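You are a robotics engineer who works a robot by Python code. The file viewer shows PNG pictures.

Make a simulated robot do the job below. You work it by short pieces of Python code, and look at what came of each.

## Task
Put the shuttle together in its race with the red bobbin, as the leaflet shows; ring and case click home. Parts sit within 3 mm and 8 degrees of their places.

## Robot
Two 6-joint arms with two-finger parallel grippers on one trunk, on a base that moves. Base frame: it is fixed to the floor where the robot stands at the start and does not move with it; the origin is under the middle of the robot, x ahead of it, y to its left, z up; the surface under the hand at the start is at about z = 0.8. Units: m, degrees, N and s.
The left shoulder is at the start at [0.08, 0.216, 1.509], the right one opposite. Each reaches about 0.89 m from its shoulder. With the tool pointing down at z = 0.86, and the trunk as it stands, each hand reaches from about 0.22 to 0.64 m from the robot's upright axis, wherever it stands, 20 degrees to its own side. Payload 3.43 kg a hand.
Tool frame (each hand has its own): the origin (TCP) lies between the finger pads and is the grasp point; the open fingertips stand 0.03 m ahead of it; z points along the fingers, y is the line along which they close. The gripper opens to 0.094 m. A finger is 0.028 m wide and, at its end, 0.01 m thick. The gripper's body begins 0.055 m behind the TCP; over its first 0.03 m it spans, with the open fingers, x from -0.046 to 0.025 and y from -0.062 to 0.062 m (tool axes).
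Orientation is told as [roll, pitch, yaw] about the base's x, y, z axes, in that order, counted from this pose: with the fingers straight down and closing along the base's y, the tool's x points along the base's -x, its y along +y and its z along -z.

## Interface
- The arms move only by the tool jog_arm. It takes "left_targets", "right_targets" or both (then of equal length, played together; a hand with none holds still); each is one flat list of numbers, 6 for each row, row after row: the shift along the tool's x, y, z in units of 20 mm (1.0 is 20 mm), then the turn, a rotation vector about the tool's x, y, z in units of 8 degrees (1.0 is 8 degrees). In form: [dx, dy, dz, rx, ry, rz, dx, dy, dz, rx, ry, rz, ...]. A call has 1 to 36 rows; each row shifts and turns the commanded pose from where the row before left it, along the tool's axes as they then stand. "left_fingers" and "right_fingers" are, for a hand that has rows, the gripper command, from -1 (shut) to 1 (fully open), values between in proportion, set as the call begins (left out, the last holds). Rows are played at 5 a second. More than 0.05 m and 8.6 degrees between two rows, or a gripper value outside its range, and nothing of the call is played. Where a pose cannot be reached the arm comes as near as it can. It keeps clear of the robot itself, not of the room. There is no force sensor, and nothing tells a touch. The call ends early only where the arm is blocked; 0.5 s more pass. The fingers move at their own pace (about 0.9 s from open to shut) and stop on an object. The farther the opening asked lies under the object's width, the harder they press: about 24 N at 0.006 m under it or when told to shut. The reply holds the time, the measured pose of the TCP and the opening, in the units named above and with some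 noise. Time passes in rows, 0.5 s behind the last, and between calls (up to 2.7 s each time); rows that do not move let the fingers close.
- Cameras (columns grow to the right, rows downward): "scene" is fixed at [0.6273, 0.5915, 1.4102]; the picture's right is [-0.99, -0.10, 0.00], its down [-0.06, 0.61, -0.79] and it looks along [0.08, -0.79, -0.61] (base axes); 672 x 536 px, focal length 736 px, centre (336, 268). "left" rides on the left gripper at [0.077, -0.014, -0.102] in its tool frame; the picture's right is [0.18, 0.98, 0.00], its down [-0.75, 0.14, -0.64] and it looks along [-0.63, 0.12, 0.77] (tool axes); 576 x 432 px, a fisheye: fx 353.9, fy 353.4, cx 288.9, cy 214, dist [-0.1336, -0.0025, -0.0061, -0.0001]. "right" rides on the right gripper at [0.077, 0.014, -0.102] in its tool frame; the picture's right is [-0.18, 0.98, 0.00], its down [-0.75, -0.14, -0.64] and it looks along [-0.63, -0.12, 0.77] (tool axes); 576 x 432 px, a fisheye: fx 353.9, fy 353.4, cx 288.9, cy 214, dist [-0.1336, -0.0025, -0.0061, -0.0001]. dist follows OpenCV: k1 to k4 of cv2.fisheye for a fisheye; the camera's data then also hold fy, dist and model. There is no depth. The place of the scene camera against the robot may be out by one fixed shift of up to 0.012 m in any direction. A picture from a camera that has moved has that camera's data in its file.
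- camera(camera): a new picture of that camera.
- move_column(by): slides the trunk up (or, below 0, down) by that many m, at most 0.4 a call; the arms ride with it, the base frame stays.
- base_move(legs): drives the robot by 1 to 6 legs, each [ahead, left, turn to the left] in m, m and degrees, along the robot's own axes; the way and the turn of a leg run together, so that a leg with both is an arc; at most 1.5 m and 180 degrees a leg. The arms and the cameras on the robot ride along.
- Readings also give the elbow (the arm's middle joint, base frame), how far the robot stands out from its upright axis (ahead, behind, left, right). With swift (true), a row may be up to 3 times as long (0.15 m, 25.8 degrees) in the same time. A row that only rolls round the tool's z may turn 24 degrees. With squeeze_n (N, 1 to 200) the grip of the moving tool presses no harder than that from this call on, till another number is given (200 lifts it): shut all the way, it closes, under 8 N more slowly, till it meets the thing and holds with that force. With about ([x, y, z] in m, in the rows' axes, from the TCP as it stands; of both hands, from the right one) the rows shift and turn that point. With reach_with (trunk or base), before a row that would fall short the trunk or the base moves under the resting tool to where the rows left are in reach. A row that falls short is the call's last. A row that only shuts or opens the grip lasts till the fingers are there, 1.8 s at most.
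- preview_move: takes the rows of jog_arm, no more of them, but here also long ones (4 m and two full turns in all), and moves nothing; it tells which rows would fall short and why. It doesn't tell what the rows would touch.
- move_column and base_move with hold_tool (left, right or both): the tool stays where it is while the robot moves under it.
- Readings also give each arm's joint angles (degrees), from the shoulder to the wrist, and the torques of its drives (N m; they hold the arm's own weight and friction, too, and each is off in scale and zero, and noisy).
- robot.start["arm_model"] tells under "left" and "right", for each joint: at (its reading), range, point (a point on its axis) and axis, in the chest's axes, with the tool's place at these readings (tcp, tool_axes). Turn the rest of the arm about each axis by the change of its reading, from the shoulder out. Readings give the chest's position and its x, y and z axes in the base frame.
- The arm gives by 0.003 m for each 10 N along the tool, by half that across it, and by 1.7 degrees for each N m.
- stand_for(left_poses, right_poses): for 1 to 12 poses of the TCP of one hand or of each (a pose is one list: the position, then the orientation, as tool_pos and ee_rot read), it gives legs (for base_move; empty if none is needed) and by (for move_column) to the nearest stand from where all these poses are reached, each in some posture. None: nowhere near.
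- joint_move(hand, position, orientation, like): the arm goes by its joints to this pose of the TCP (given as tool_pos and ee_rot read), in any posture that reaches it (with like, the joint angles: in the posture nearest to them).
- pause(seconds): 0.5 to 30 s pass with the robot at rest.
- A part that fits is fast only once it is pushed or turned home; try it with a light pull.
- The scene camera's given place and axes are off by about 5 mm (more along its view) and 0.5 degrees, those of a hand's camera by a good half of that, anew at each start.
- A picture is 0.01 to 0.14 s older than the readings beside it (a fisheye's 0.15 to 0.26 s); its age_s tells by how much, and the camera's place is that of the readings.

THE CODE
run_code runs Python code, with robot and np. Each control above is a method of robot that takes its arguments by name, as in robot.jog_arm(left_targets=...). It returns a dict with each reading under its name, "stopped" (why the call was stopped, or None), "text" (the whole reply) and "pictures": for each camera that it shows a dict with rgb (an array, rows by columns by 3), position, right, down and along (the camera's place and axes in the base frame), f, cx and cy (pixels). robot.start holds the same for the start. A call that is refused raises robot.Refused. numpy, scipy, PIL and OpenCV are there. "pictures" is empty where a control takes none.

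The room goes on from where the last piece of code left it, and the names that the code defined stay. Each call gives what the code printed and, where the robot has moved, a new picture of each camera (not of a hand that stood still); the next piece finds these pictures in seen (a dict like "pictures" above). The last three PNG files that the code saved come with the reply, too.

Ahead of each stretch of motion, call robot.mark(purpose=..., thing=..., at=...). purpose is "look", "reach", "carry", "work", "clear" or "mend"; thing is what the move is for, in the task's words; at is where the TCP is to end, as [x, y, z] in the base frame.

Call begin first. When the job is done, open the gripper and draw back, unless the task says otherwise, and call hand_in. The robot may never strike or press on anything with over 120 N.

Request:
begin()

```text
The code runs in /workdir/runs/start0.
clock: 0.0
left_tool_pos: [0.629, 0.111, 1.141]
left_ee_rot: [0.0, 0.0, 0.1]
left_opening: 0.094
left_joint angles: [-10.8, 38.4, 0.0, 76.3, 0.0, -114.7, 10.8]
left_joint torques: [-0.48, 20.95, 0.54, 7.29, 0.05, -0.11, -0.11]
left_elbow: [0.331, 0.1683, 1.244]
right_tool_pos: [0.5418, -0.2753, 1.0472]
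right_ee_rot: [0.0, 0.0, 0.0]
right_opening: 0.0941
right_joint angles: [7.4, 19.1, 0.0, 91.0, 0.0, -110.1, -7.4]
right_joint torques: [0.31, 15.49, -0.9, 5.8, -0.06, -0.21, -0.07]
right_elbow: [0.2325, -0.2338, 1.1776]
trunk travel left (down, up): [-0.84, 0.0]
robot x, y, heading: [0.0017, 0.0018, -0.0]
stands out: [0.675, 0.332, 0.304, 0.337]
chest position: [0.0007, -0.0007, 1.509]
chest axes: [[1.0, 0.0, -0.0003], [0.0, 1.0, 0.0], [0.0003, 0.0, 1.0]]
at 0 s; pictures: scene, right, left
```

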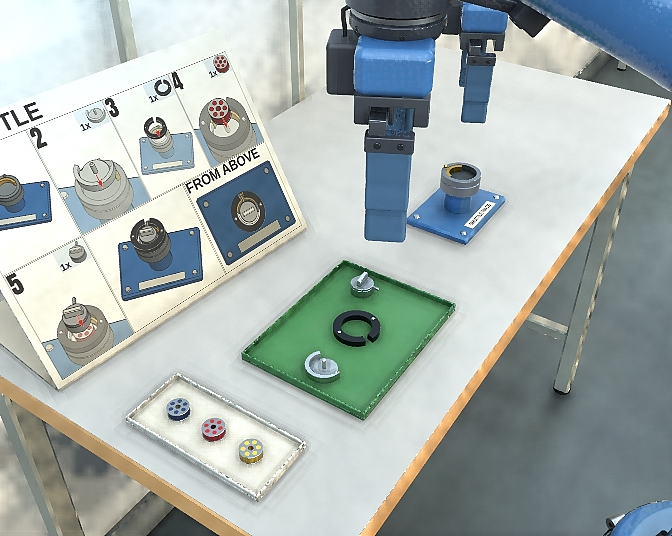

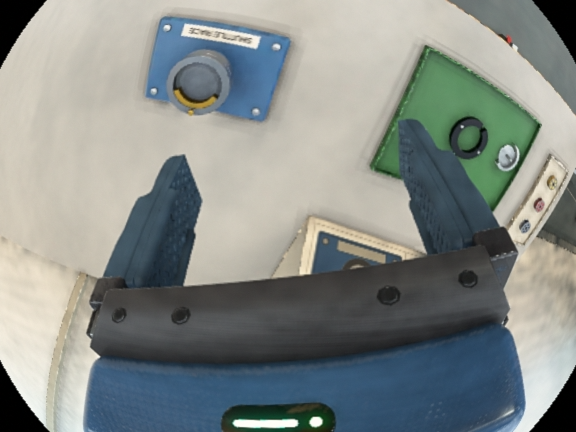

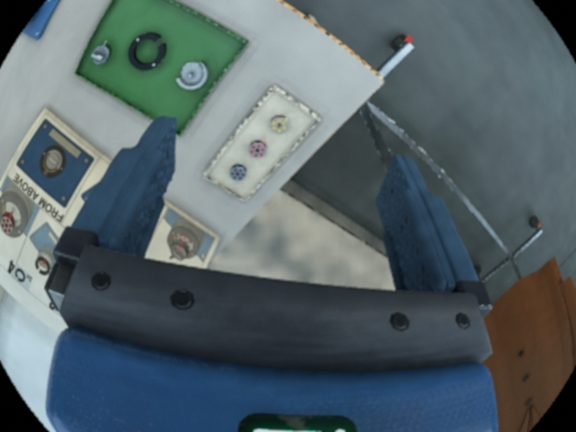

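```python
import numpy as np, cv2, os
from PIL import Image
print(robot.start.keys())
P0=robot.start['pictures']
for k,v in P0.items():
    print(k,{a:(b if a!='rgb' else b.shape) for a,b in v.items()})
def crop(img,box,s,name):
    im=Image.fromarray(np.asarray(img).astype(np.uint8)).crop(box)
    im=im.resize((int(im.width*s),int(im.height*s)),Image.BICUBIC); im.save(name); return im
crop(P0['scene']['rgb'],(0,20,320,400),3.5,'a.png')
crop(P0['scene']['rgb'],(290,250,410,400),7,'b.png')
crop(P0['scene']['rgb'],(400,140,520,260),8,'c.png')
print(os.listdir('.'))
print(robot.start['arm_model'])
```

```text
dict_keys(['stopped', 'text', 'clock', 'left_tool_pos', 'left_ee_rot', 'left_opening', 'left_joint angles', 'left_joint torques', 'left_elbow', 'right_tool_pos', 'right_ee_rot', 'right_opening', 'right_joint angles', 'right_joint torques', 'right_elbow', 'trunk travel left (down, up)', 'robot x, y, heading', 'stands out', 'chest position', 'chest axes', 'pictures', 'arm_model'])
scene {'position': array([0.6273, 0.5915, 1.4102]), 'right': array([-0.9947, -0.1029,  0.    ]), 'down': array([-0.063 ,  0.6088, -0.7908]), 'along': array([ 0.0814, -0.7866, -0.6121]), 'f': 736.3, 'cx': 336.0, 'cy': 268.0, 'age_s': 0.033, 'rgb': (536, 672, 3)}
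right {'position': array([ 0.4649, -0.2605,  1.1499]), 'right': array([1.842e-01, 9.829e-01, 9.000e-04]), 'down': array([ 0.7544, -0.142 ,  0.6409]), 'along': array([ 0.6301, -0.1174, -0.7676]), 'f': 353.9, 'cx': 288.9, 'cy': 214.0, 'fy': 353.4, 'dist': array([-1.336e-01, -2.500e-03, -6.100e-03, -1.000e-04]), 'model': 'fisheye', 'age_s': 0.238, 'rgb': (432, 576, 3)}
left {'position': array([0.5523, 0.0981, 1.2441]), 'right': array([-1.847e-01,  9.828e-01,  1.000e-04]), 'down': array([0.7541, 0.1416, 0.6413]), 'along': array([ 0.6303,  0.1186, -0.7673]), 'f': 353.9, 'cx': 288.9, 'cy': 214.0, 'fy': 353.4, 'dist': array([-1.336e-01, -2.500e-03, -6.100e-03, -1.000e-04]), 'model': 'fisheye', 'age_s': 0.242, 'rgb': (432, 576, 3)}
['now.json', '.link', '.new', 'a.png', '.mark', 'c.png', '.shown', 'printed.txt', 'pics', 'b.png']
{'left': {'at': [-10.76, 38.37, 0.0, 76.35, 0.0, -114.71, 10.76], 'range': [[-107.0, 107.0], [-66.0, 124.0], [0.0, 0.0], [2.0, 147.0], [-164.0, 164.0], [-115.0, 115.0], [-172.0, 172.0]], 'point': [[0.0795, 0.2157, 0.1021], [0.0796, 0.2157, 0.0002], [0.1459, 0.2031, -0.085], [0.3292, 0.1683, -0.2609], [0.435, 0.1481, -0.252], [0.6277, 0.1115, -0.1617], [0.6277, 0.1115, -0.2317]], 'axis': [[-0.0003, 0.0, 1.0], [-0.1867, -0.9824, 0.0], [0.0, 0.0, 0.0], [-0.1867, -0.9824, 0.0], [-0.8923, 0.1696, -0.4183], [-0.1867, -0.9824, -0.0001], [-0.0003, 0.0, 1.0]], 'slides': [False, False, False, False, False, False, False], 'tcp': [0.6278, 0.1115, -0.3667], 'tool_axes': [[-1.0, 0.0, -0.0003], [0.0, 1.0, 0.0], [0.0003, 0.0, -1.0]]}, 'right': {'at': [7.39, 19.13, 0.0, 90.98, -0.01, -110.12, -7.39], 'range': [[-107.0, 107.0], [-66.0, 124.0], [0.0, 0.0], [2.0, 147.0], [-164.0, 164.0], [-115.0, 115.0], [-172.0, 172.0]], 'point': [[0.0795, -0.2156, 0.1021], [0.0796, -0.2156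, 0.0002], [0.1149, -0.2202, -0.1025], [0.2321, -0.2354, -0.33], [0.3394, -0.2493, -0.3298], [0.5405, -0.2753, -0.2555], [0.5405, -0.2753, -0.3255]], 'axis': [[0.0003, 0.0, -1.0], [-0.1286, -0.9917, 0.0], [0.0, 0.0, 0.0], [-0.1286, -0.9917, 0.0], [0.9311, -0.1207, 0.3442], [-0.1286, -0.9917, 0.0001], [0.0003, -0.0001, -1.0]], 'slides': [False, False, False, False, False, False, False], 'tcp': [0.5405, -0.2754, -0.4605], 'tool_axes': [[-1.0, 0.0001, -0.0003], [0.0001, 1.0, -0.0001], [0.0003, -0.0001, -1.0]]}}
at 0 s; pictures: a.png, b.png, c.png
```

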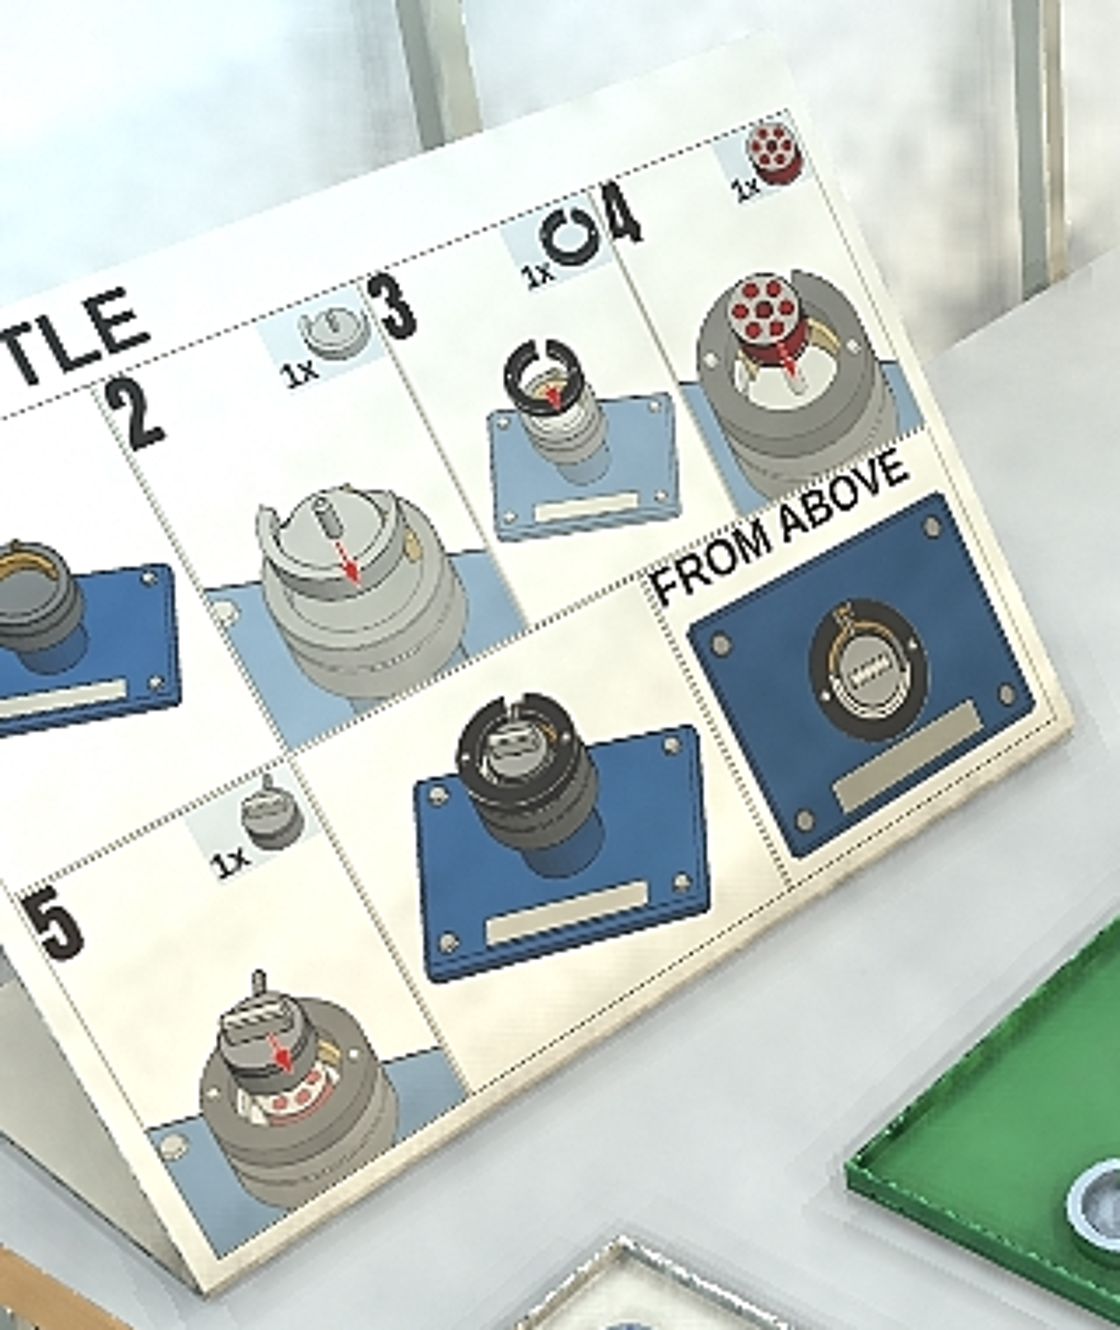

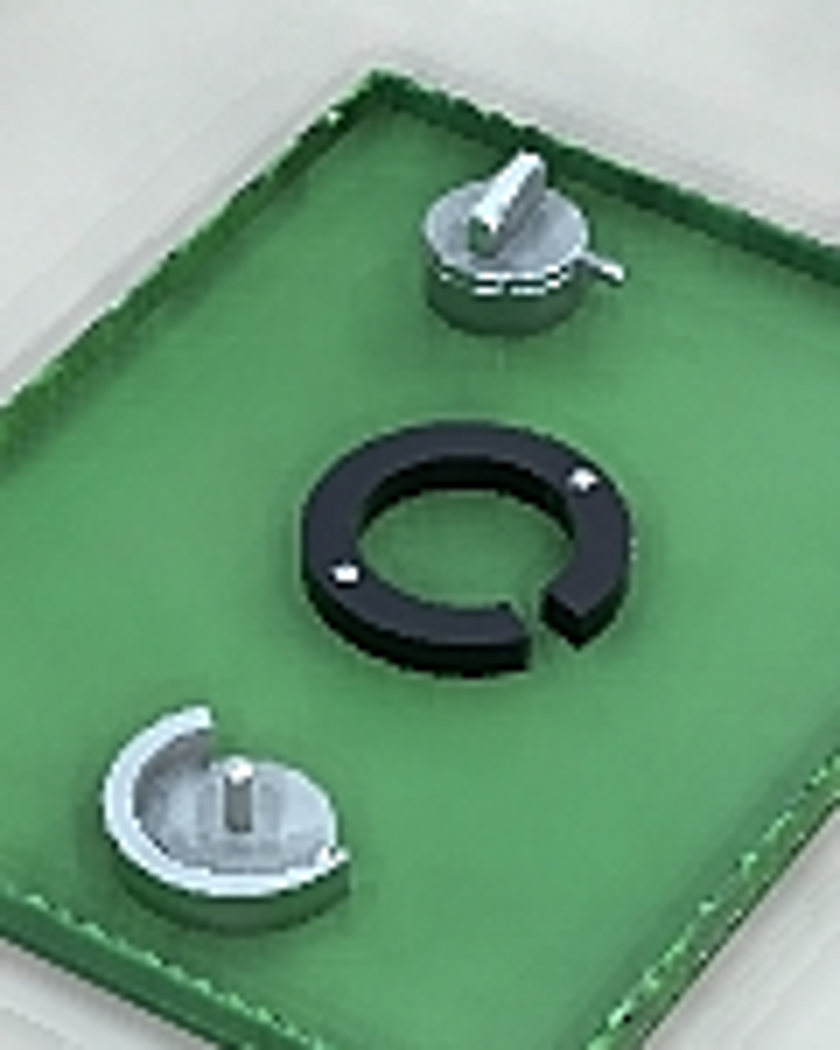

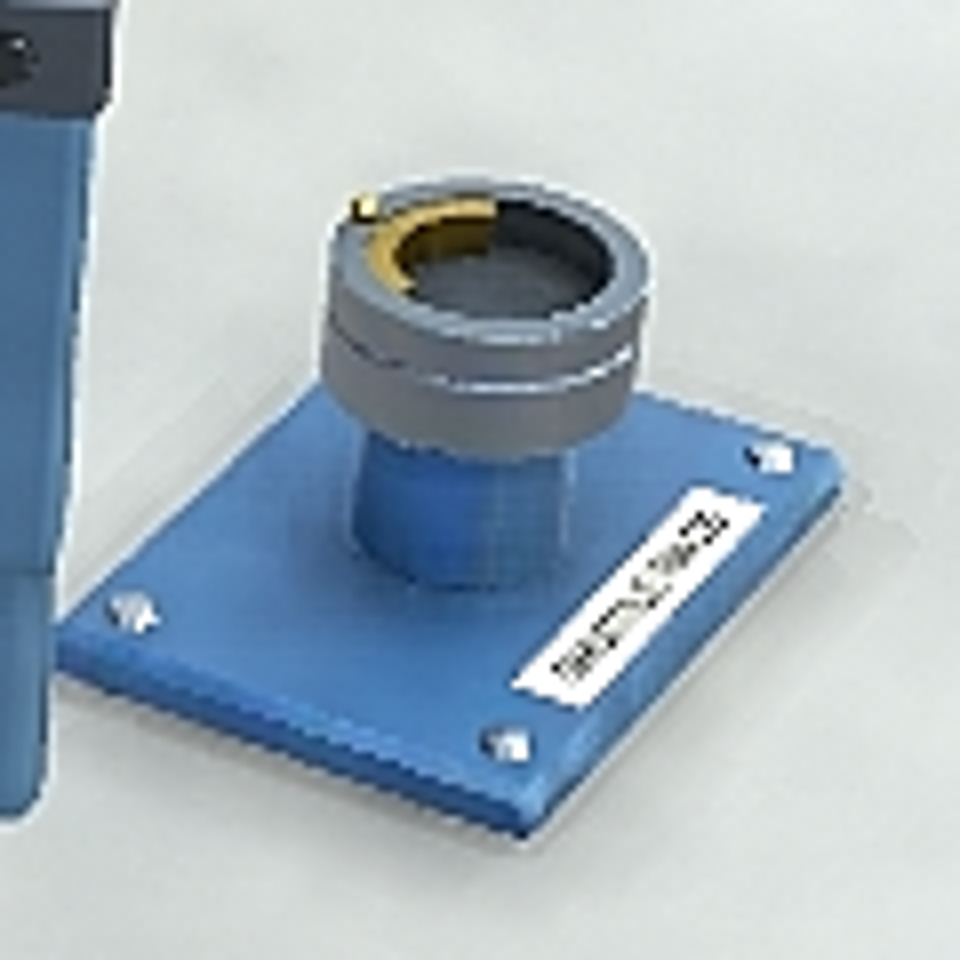

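```python
def avg(cam,n=8):
    ims=[];p=None
    for i in range(n):
        r=robot.camera(camera=cam); p=r['pictures'][cam]; ims.append(p['rgb'].astype(float))
    q=dict(p); q['rgb']=np.mean(ims,0); q['sd']=np.std(ims,0).mean()
    return q
S0=avg('scene');L0=avg('left');R0=avg('right')
print(S0['sd'],L0['sd'],R0['sd'])
crop(S0['rgb'],(0,95,180,260),6.5,'a.png')
crop(S0['rgb'],(130,45,310,280),6,'b.png')
crop(S0['rgb'],(30,200,220,390),6,'c.png')
print(robot.camera(camera='scene')['clock'] if 'clock' in robot.camera(camera='scene') else '')
```

```text
0.6924475979065376 3.5481783777609346 4.737823497904941
at 0 s; pictures: a.png, b.png, c.png
```

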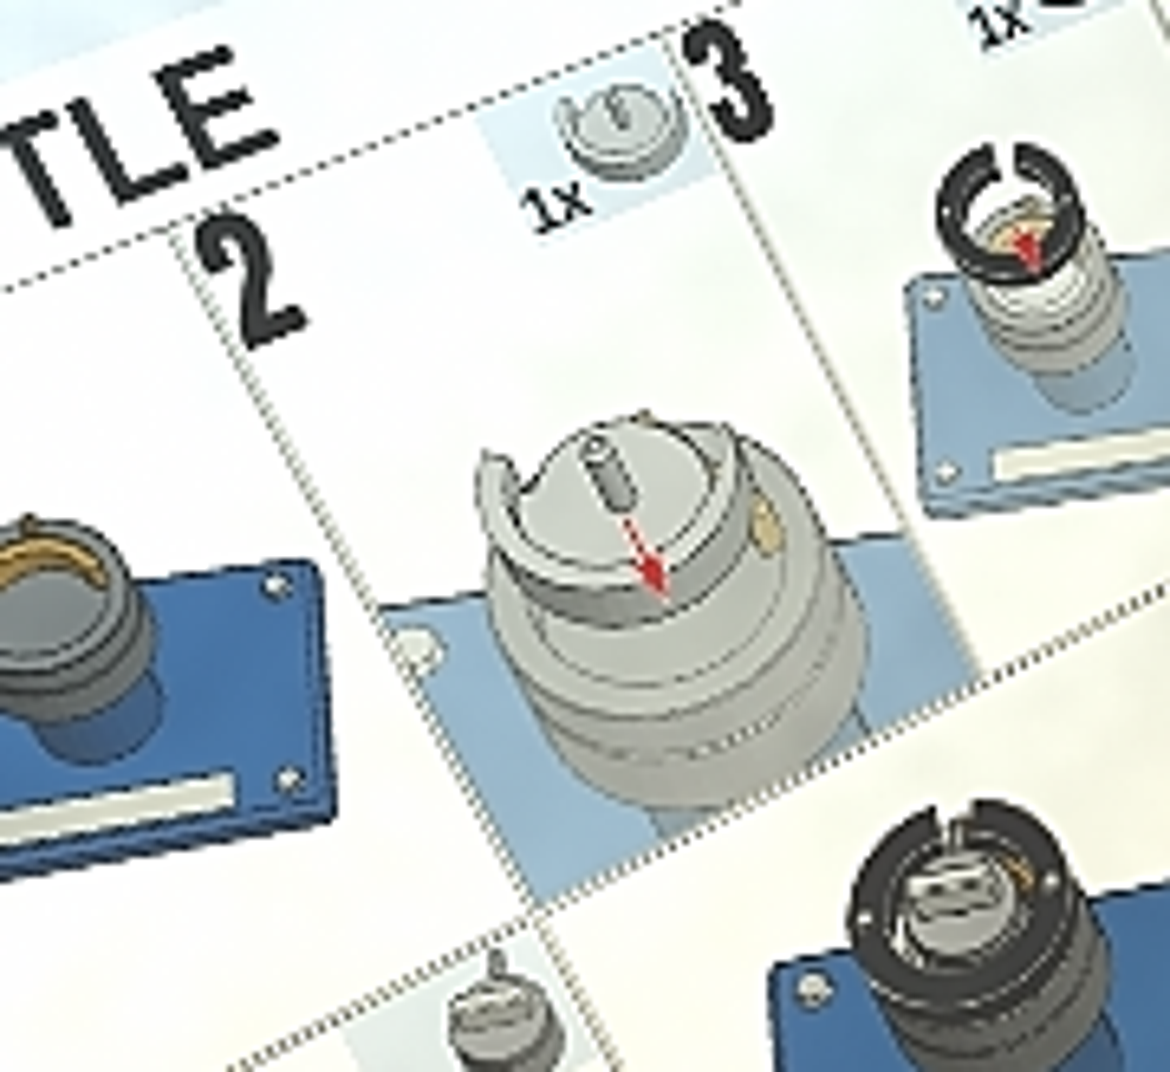

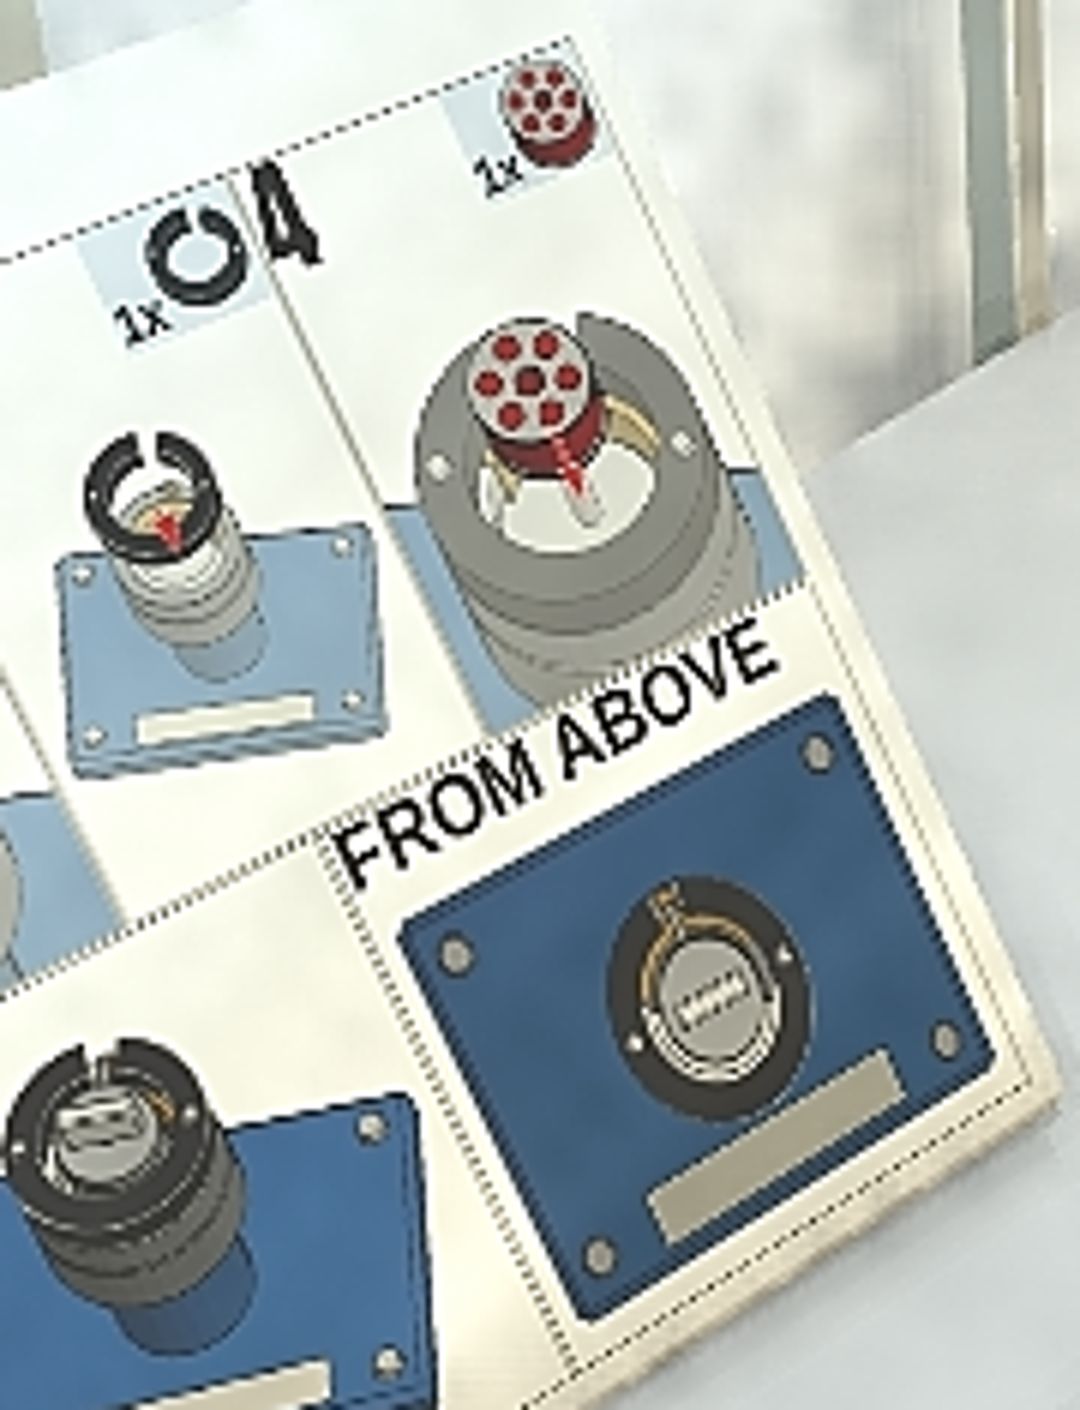

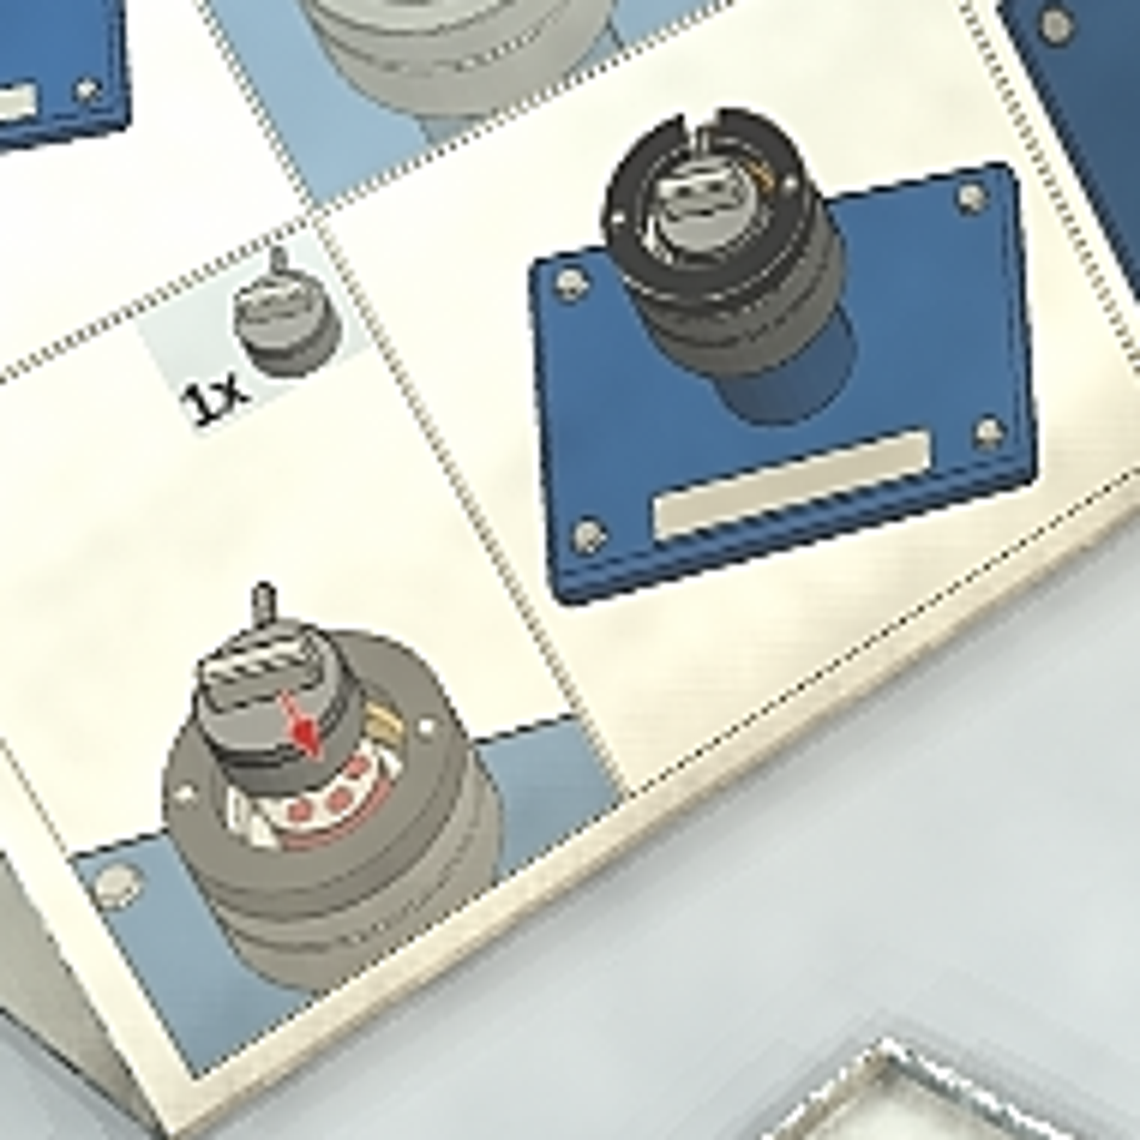

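```python
from scipy.spatial.transform import Rotation as Rot
from scipy.optimize import least_squares
def proj(c,X):
    X=np.asarray(X,float); d=X-np.asarray(c['position'])
    x=d@np.asarray(c['right']); y=d@np.asarray(c['down']); z=d@np.asarray(c['along'])
    if c.get('model')=='fisheye':
        r=np.sqrt(x*x+y*y)+1e-12; th=np.arctan2(r,z); k=c['dist']
        td=th*(1+k[0]*th**2+k[1]*th**4+k[2]*th**6+k[3]*th**8)
        return np.stack([c['cx']+c['f']*td*x/r, c['cy']+c['fy']*td*y/r],-1)
    return np.stack([c['cx']+c['f']*x/z,c['cy']+c['f']*y/z],-1)
def ray(c,uv):
    u,v=uv
    if c.get('model')=='fisheye':
        a=(u-c['cx'])/c['f']; b=(v-c['cy'])/c['fy']; td=np.hypot(a,b)+1e-12; k=c['dist']; th=td
        for i in range(30):
            th=td/(1+k[0]*th**2+k[1]*th**4+k[2]*th**6+k[3]*th**8)
        d=np.array([np.sin(th)*a/td,np.sin(th)*b/td,np.cos(th)])
    else:
        d=np.array([(u-c['cx'])/c['f'],(v-c['cy'])/c['f'],1])
    w=d[0]*np.asarray(c['right'])+d[1]*np.asarray(c['down'])+d[2]*np.asarray(c['along'])
    return w/np.linalg.norm(w)
def onz(c,uv,z):
    w=ray(c,uv); p=np.asarray(c['position']); return p+w*(z-p[2])/w[2]
def tri(obs):
    A=np.zeros((3,3));b=np.zeros(3)
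    for c,uv in obs:
        w=ray(c,uv); M=np.eye(3)-np.outer(w,w); A+=M; b+=M@np.asarray(c['position'])
    X=np.linalg.solve(A,b)
    return X,[np.round(proj(c,X)-np.array(uv),1) for c,uv in obs]
def ortho(c,ctr,half,z,n=800,name=None,grid=0.01):
    # top view: up = +x, left = +y
    s=np.linspace(half,-half,n)
    X=np.stack([np.repeat((ctr[0]+s)[:,None],n,1),np.repeat((ctr[1]+s)[None,:],n,0),np.full((n,n),z)],-1)
    uv=proj(c,X).astype(np.float32)
    im=cv2.remap(np.asarray(c['rgb']).astype(np.float32),uv[...,0],uv[...,1],cv2.INTER_CUBIC)
    im=np.clip(im,0,255).astype(np.uint8).copy()
    if grid:
        for g in np.arange(np.ceil((ctr[0]-half)/grid),np.floor((ctr[0]+half)/grid)+1):
            r=int(round((ctr[0]+half-g*grid)/(2*half)*(n-1))); cv2.line(im,(0,r),(12,r),(255,0,0),1); cv2.putText(im,'%.3f'%(g*grid),(14,r+4),0,0.4,(255,0,0),1)
        for g in np.arange(np.ceil((ctr[1]-half)/grid),np.floor((ctr[1]+half)/grid)+1):
            r=int(round((ctr[1]+half-g*grid)/(2*half)*(n-1))); cv2.line(im,(r,0),(r,12),(255,0,0),1); cv2.putText(im,'%.3f'%(g*grid),(r-22,26),0,0.4,(255,0,0),1)
    if name: Image.fromarray(im).save(name)
    return im
def zoom(c,box,s,name=None,pts=None,curves=None,gamma=1.0):
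    x0,y0,x1,y1=box
    W=int((x1-x0)*s);H=int((y1-y0)*s)
    u=(x0+np.arange(W)/s).astype(np.float32); v=(y0+np.arange(H)/s).astype(np.float32)
    U,V=np.meshgrid(u,v)
    im=cv2.remap(np.asarray(c['rgb']).astype(np.float32),U,V,cv2.INTER_CUBIC)
    im=(np.clip(im/255,0,1)**gamma*255).astype(np.uint8).copy()
    st=10 if (x1-x0)<160 else 20 if (x1-x0)<320 else 50
    for g in range(int(np.ceil(x0/st))*st,int(x1),st):
        r=int((g-x0)*s); cv2.line(im,(r,0),(r,8),(255,0,0),1); cv2.putText(im,str(g),(r-12,20),0,0.4,(255,0,0),1)
    for g in range(int(np.ceil(y0/st))*st,int(y1),st):
        r=int((g-y0)*s); cv2.line(im,(0,r),(8,r),(255,0,0),1); cv2.putText(im,str(g),(10,r+4),0,0.4,(255,0,0),1)
    cols=[(255,0,255),(0,255,255),(255,255,0),(255,80,0),(0,255,0),(255,255,255)]
    if curves is not None:
        for i,cu in enumerate(curves):
            q=(proj(c,cu)-[x0,y0])*s
            for p in q: cv2.circle(im,(int(round(p[0])),int(round(p[1]))),1,cols[i%6],-1)
    if pts is not None:
        for p in pts:
            q=(np.array(p)-[x0,y0])*s; cv2.drawMarker(im,(int(round(q[0])),int(round(q[1]))),(255,0,0),cv2.MARKER_CROSS,9,1)
    if name: Image.fromarray(im).save(name)
    return im
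def circ(ctr,r,n=60,a0=0,a1=360):
    a=np.radians(np.linspace(a0,a1,n)); return np.asarray(ctr)+r*np.stack([np.cos(a),np.sin(a),0*a],-1)
zoom(R0,(135,5,305,135),6.5,'a.png')
zoom(L0,(60,0,300,200),5,'b.png')
zoom(R0,(420,90,576,250),6.5,'c.png')
```

```text
at 0 s; pictures: a.png, b.png, c.png
```

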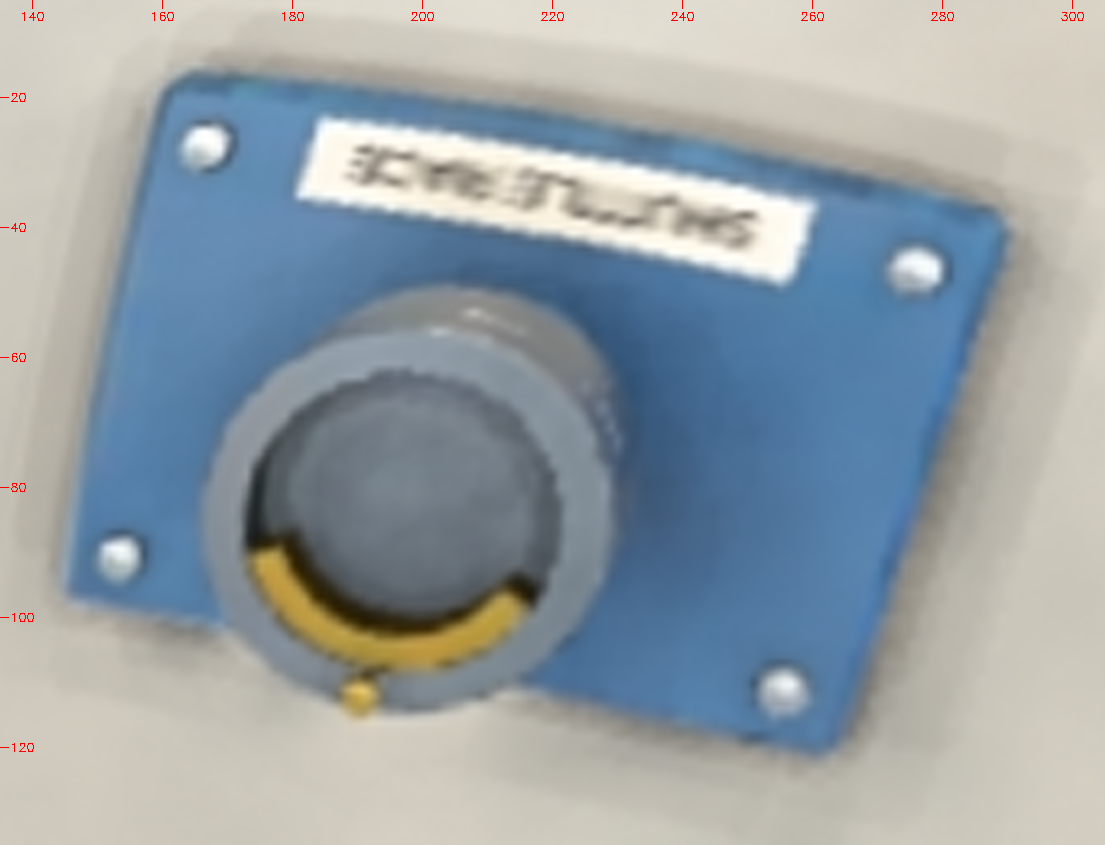

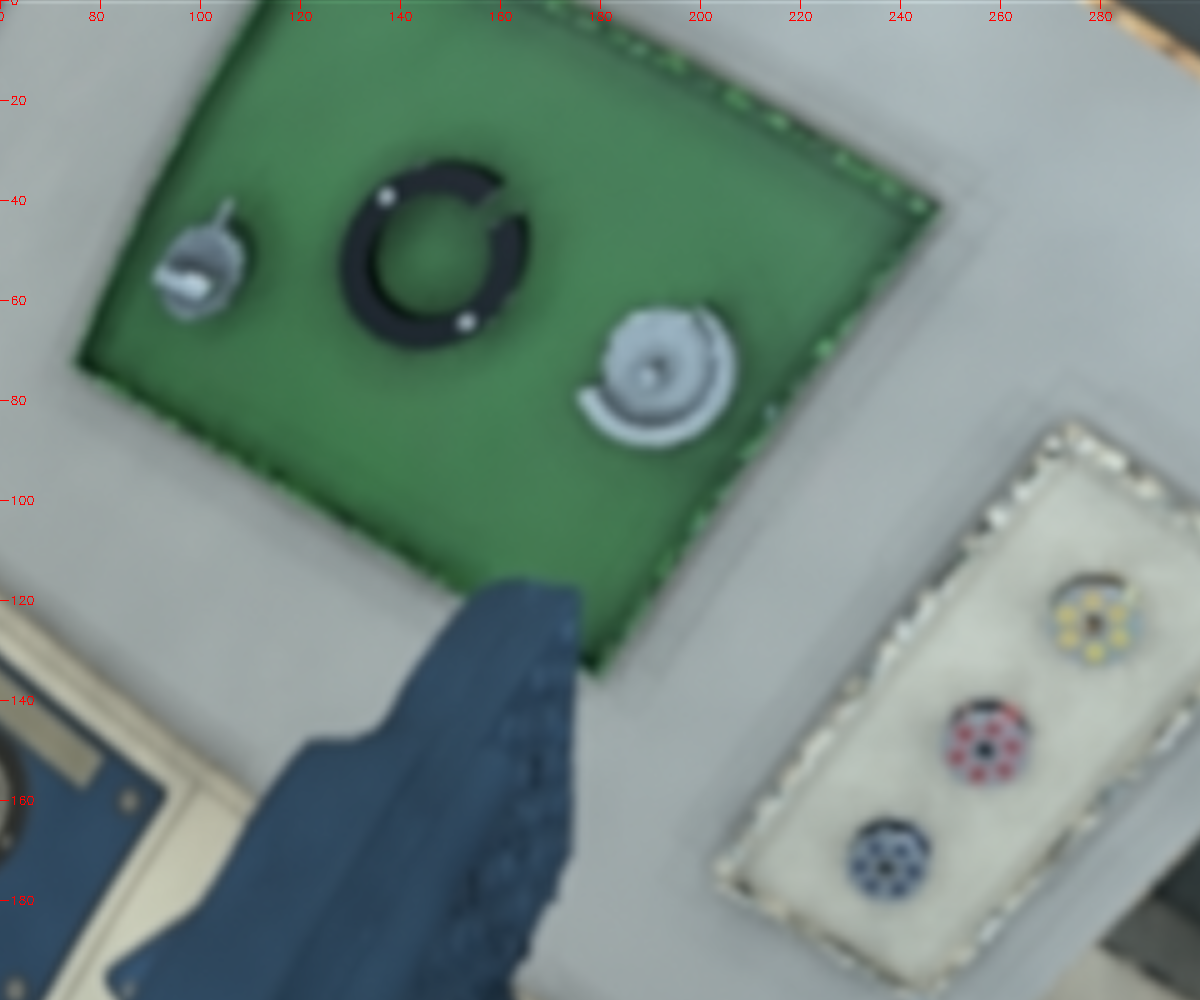

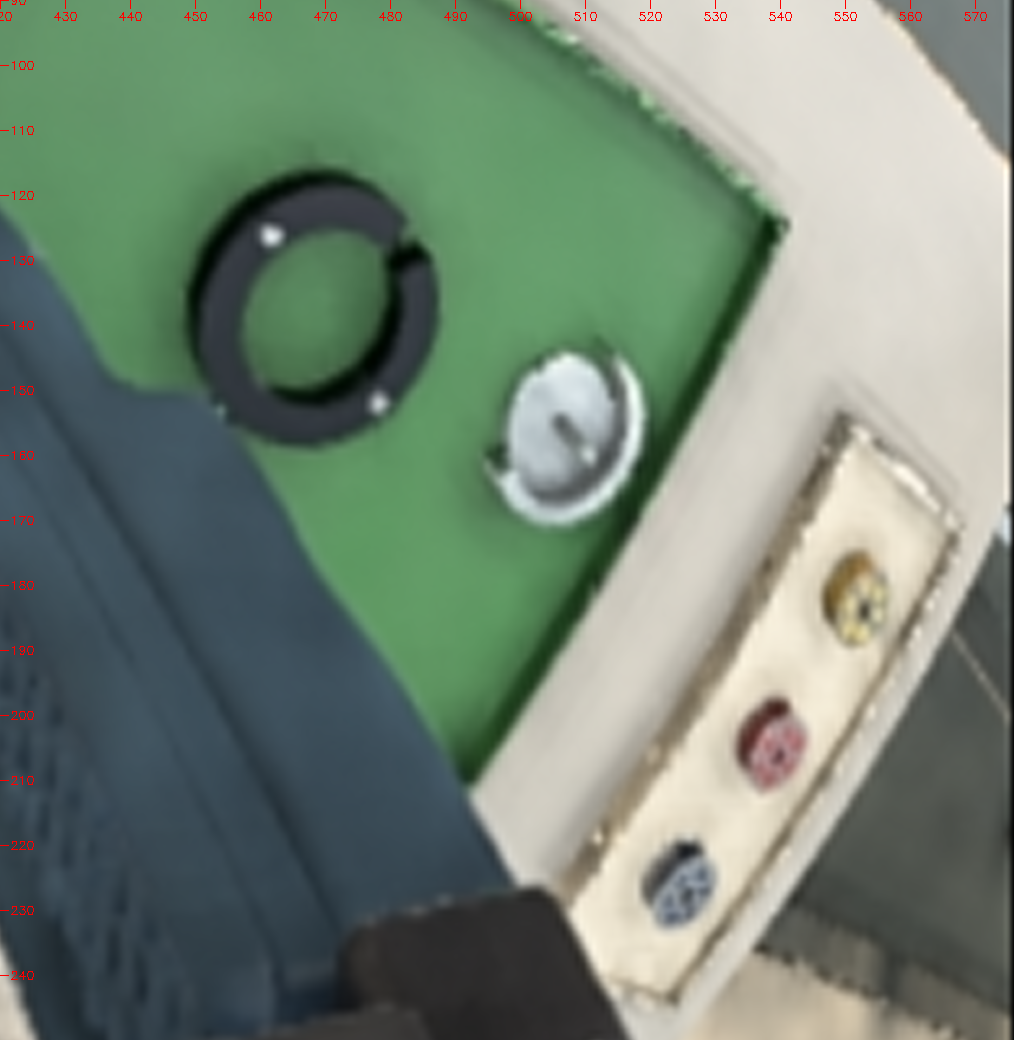

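```python
zoom(S0,(295,260,395,390),8,'a.png')
zoom(S0,(400,150,515,250),9,'b.png')
zoom(S0,(155,385,275,475),8,'c.png')
```

```text
at 0 s; pictures: a.png, b.png, c.png
```

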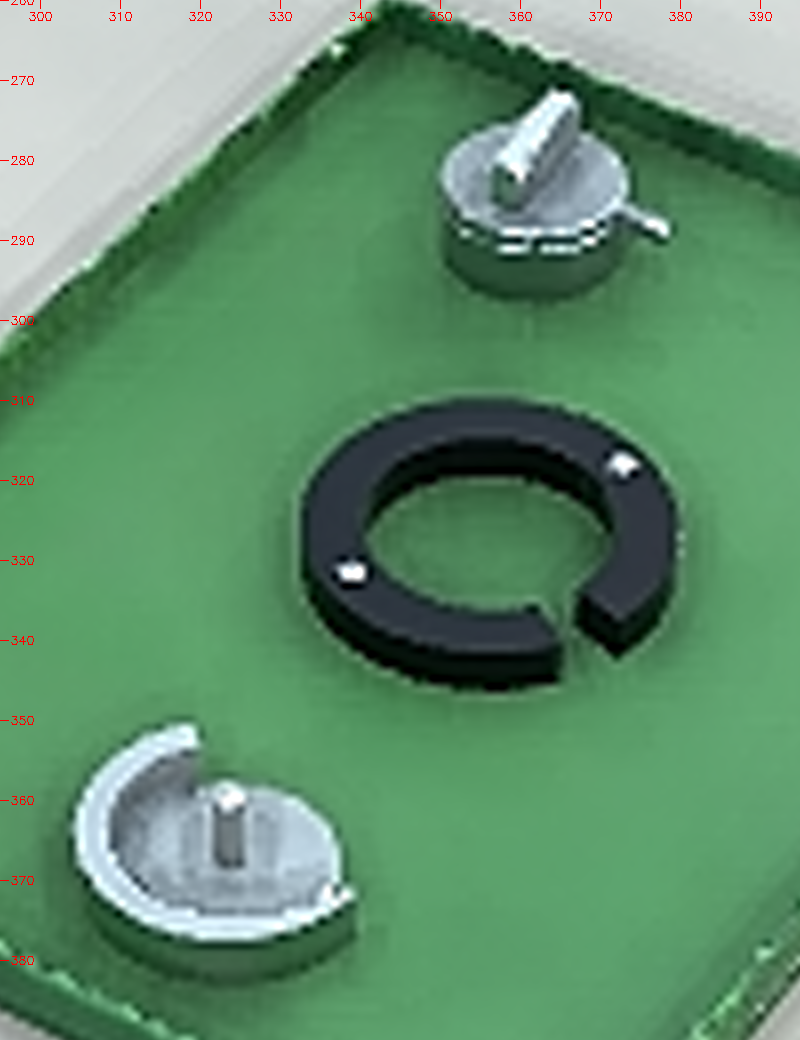

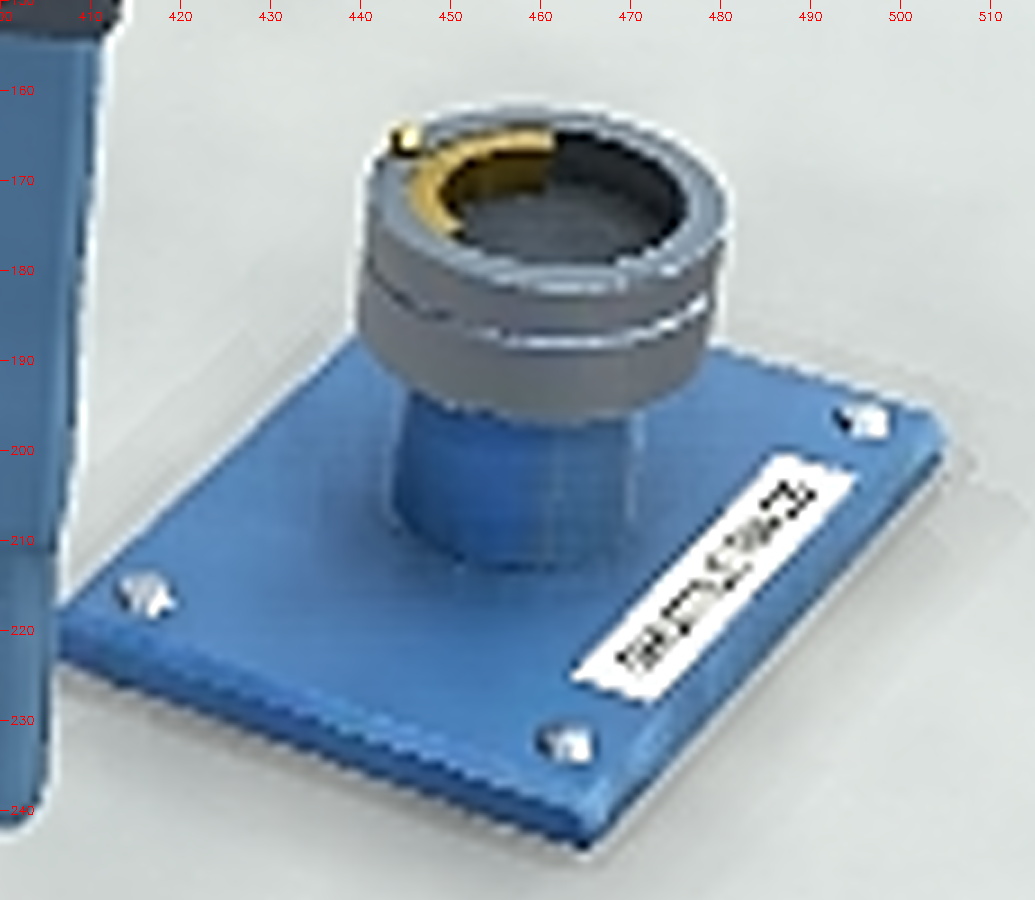

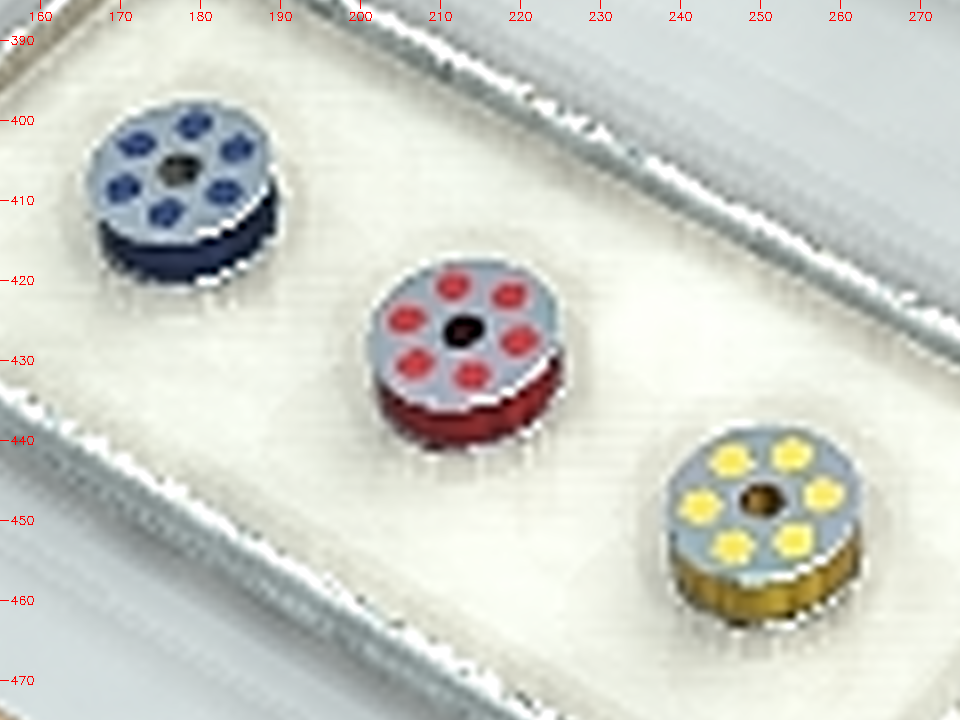

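```python
def zs(x0,y0,s): return lambda u,v:(x0+u/s,y0+v/s)
sa=zs(295,260,8); sb=zs(400,150,9); sc=zs(155,385,8)
ra=zs(135,5,6.5); lb=zs(60,0,5); rc=zs(420,90,6.5)
OBS={
 'stud1':{'S':sa(622,463),'L':lb(387,196),'R':rc(271,236)},
 'stud2':{'S':sa(352,572),'L':lb(466,322),'R':rc(378,403)},
 'post':{'S':sa(229,796),'L':lb(650,377),'R':rc(588,456)},
 'blue':{'S':sc(179,171),'L':lb(886,867),'R':rc(686,892)},
 'red':{'S':sc(463,330),'L':lb(985,750),'R':rc(779,754)},
 'yel':{'S':sc(762,500),'L':lb(1094,624),'R':rc(864,608)},
 'sc1':{'S':sb(862,419),'R':ra(206,147)},
 'sc2':{'S':sb(565,742),'R':ra(916,270)},
 'sc3':{'S':sb(146,595),'R':ra(783,690)},
 'pin':{'S':sb(405,133),'R':ra(359,697)},
 'ftip':{'S':sa(665,229),'L':lb(231,203)},
}
C0={'S':S0,'L':L0,'R':R0}
for k,o in OBS.items():
    X,e=tri([(C0[a],uv) for a,uv in o.items()]); print(k,np.round(X,4),e)
    if len(o)==3:
        print('   LR',np.round(tri([(C0[a],o[a]) for a in 'LR'])[0],4),'SR',np.round(tri([(C0[a],o[a]) for a in 'SR'])[0],4),'SL',np.round(tri([(C0[a],o[a]) for a in 'SL'])[0],4))
```

```text
stud1 [ 0.6483 -0.0883  0.8099] [array([ 3.2, -1.4]), array([1.9, 2.1]), array([-1.5, -0. ])]
   LR [ 0.6442 -0.0893  0.8164] SR [ 0.6508 -0.0856  0.8087] SL [ 0.6502 -0.0984  0.797 ]
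stud2 [ 0.6874 -0.0595  0.8097] [array([ 3. , -1.3]), array([2., 2.]), array([-1.4,  0. ])]
   LR [ 0.683  -0.0608  0.8159] SR [ 0.6896 -0.0568  0.8089] SL [ 0.6901 -0.068   0.7981]
post [ 0.6996 -0.0027  0.8169] [array([ 2.9, -0.9]), array([1.6, 2.4]), array([-1.1, -0.4])]
   LR [ 0.6956 -0.0044  0.8221] SR [ 7.017e-01 -2.000e-04  8.168e-01] SL [ 0.7016 -0.0081  0.8082]
blue [0.8484 0.0781 0.8099] [array([ 2.8, -0.1]), array([1.6, 1.6]), array([-1. ,  0.4])]
   LR [0.8426 0.0757 0.8148] SR [0.8495 0.0804 0.8106] SL [0.8519 0.0746 0.8039]
red [0.8039 0.1014 0.8105] [array([ 2.9, -0.1]), array([1.3, 2. ]), array([-0.9,  0.1])]
   LR [0.7988 0.099  0.8152] SR [0.8052 0.1035 0.8113] SL [0.8066 0.0986 0.8048]
yel [0.7594 0.1247 0.8106] [array([3.4, 0. ]), array([1.1, 2.3]), array([-0.8,  0.1])]
   LR [0.7548 0.1221 0.8151] SR [0.7609 0.1267 0.8114] SL [0.7615 0.1223 0.8052]
sc1 [ 0.4804 -0.3918  0.8034] [array([1. , 0.3]), array([-0. ,  1.3])]
sc2 [ 0.5346 -0.2864  0.8054] [array([0.9, 0.4]), array([-0.1,  1.2])]
sc3 [ 0.6023 -0.322   0.8053] [array([0.3, 0.3]), array([-0.1,  0.6])]
pin [ 0.5648 -0.3691  0.867 ] [array([0.5, 0.4]), array([-0.1,  1. ])]
ftip [ 0.6472 -0.153   0.8002] [array([1.4, 0.8]), array([-0.6,  1.3])]
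at 0 s; pictures: none, as the robot has not moved
```

```python
rs=[robot.camera(camera='right') for i in range(6)]
print(rs[0].keys()); print(rs[0]['text'])
for r in rs: print(r['pictures']['right']['position'],r['pictures']['right']['along'],r.get('right_tool_pos'),r.get('right_ee_rot'))
n=np.array([np.cos(np.radians(-27.3)),np.sin(np.radians(-27.3))]); t=np.array([-n[1],n[0]])
for nm,uv in [('edge1',(363,533)),('edge2',(668,103)),('edge3',(520,310)),('lf1',(58,390)),('lf2',(306,227)),('left',(0,378)),('left2',(240,535)),('far',(520,62))]:
    X=onz(S0,uv,0.797); print(nm,X.round(3),round(X[:2]@n,3),round(X[:2]@t,3))
for nm,uv,z in [('leg',(562,392),0.0),('base',(640,505),0.25)]:
    X=onz(S0,uv,z); print(nm,X.round(3),round(X[:2]@n,3),round(X[:2]@t,3))
poses=[[0.542,-0.357,0.89,0,0,-27],[0.542,-0.357,0.96,0,0,-27],[0.70,-0.003,0.835,0,0,-27],[0.668,-0.074,0.83,0,0,50],[0.66,-0.14,0.84,0,0,50],[0.803,0.101,0.835,0,0,0],[0.803,0.101,0.95,0,0,0]]
print(robot.stand_for(right_poses=poses))
ortho(S0,(0.68,-0.07),0.11,0.806,900,'a.png',0.02)
ortho(R0,(0.542,-0.357),0.05,0.862,900,'b.png',0.01)
ortho(L0,(0.68,-0.07),0.11,0.812,900,'c.png',0.02)
```

```text
dict_keys(['stopped', 'text', 'taken', 'pictures'])
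taken
[ 0.4649 -0.2605  1.1499] [ 0.6301 -0.1174 -0.7676] None None
[ 0.4649 -0.2605  1.1499] [ 0.6301 -0.1174 -0.7676] None None
[ 0.4649 -0.2605  1.1499] [ 0.6301 -0.1174 -0.7676] None None
[ 0.4649 -0.2605  1.1499] [ 0.6301 -0.1174 -0.7676] None None
[ 0.4649 -0.2605  1.1499] [ 0.6301 -0.1174 -0.7676] None None
[ 0.4649 -0.2605  1.1499] [ 0.6301 -0.1174 -0.7676] None None
edge1 [0.643 0.201 0.797] 0.479 0.473
edge2 [ 0.13  -0.775  0.797] 0.471 -0.63
edge3 [ 0.468 -0.134  0.797] 0.477 0.096
lf1 [0.996 0.058 0.797] 0.858 0.508
lf2 [ 0.763 -0.29   0.797] 0.811 0.092
left [1.069 0.047 0.797] 0.928 0.532
left2 [0.756 0.215 0.797] 0.573 0.537
far [ 0.393 -0.95   0.797] 0.785 -0.664
leg [ 0.184 -0.763  0.   ] 0.513 -0.594
base [ 0.159 -0.256  0.25 ] 0.259 -0.154
{'stopped': None, 'text': 'legs: [[0.3, 0.3, 0.0]]\nby: -0.1', 'legs': [[0.3, 0.3, 0.0]], 'by': -0.1, 'pictures': {}}
at 0 s; pictures: scene, a.png, b.png, c.png
```

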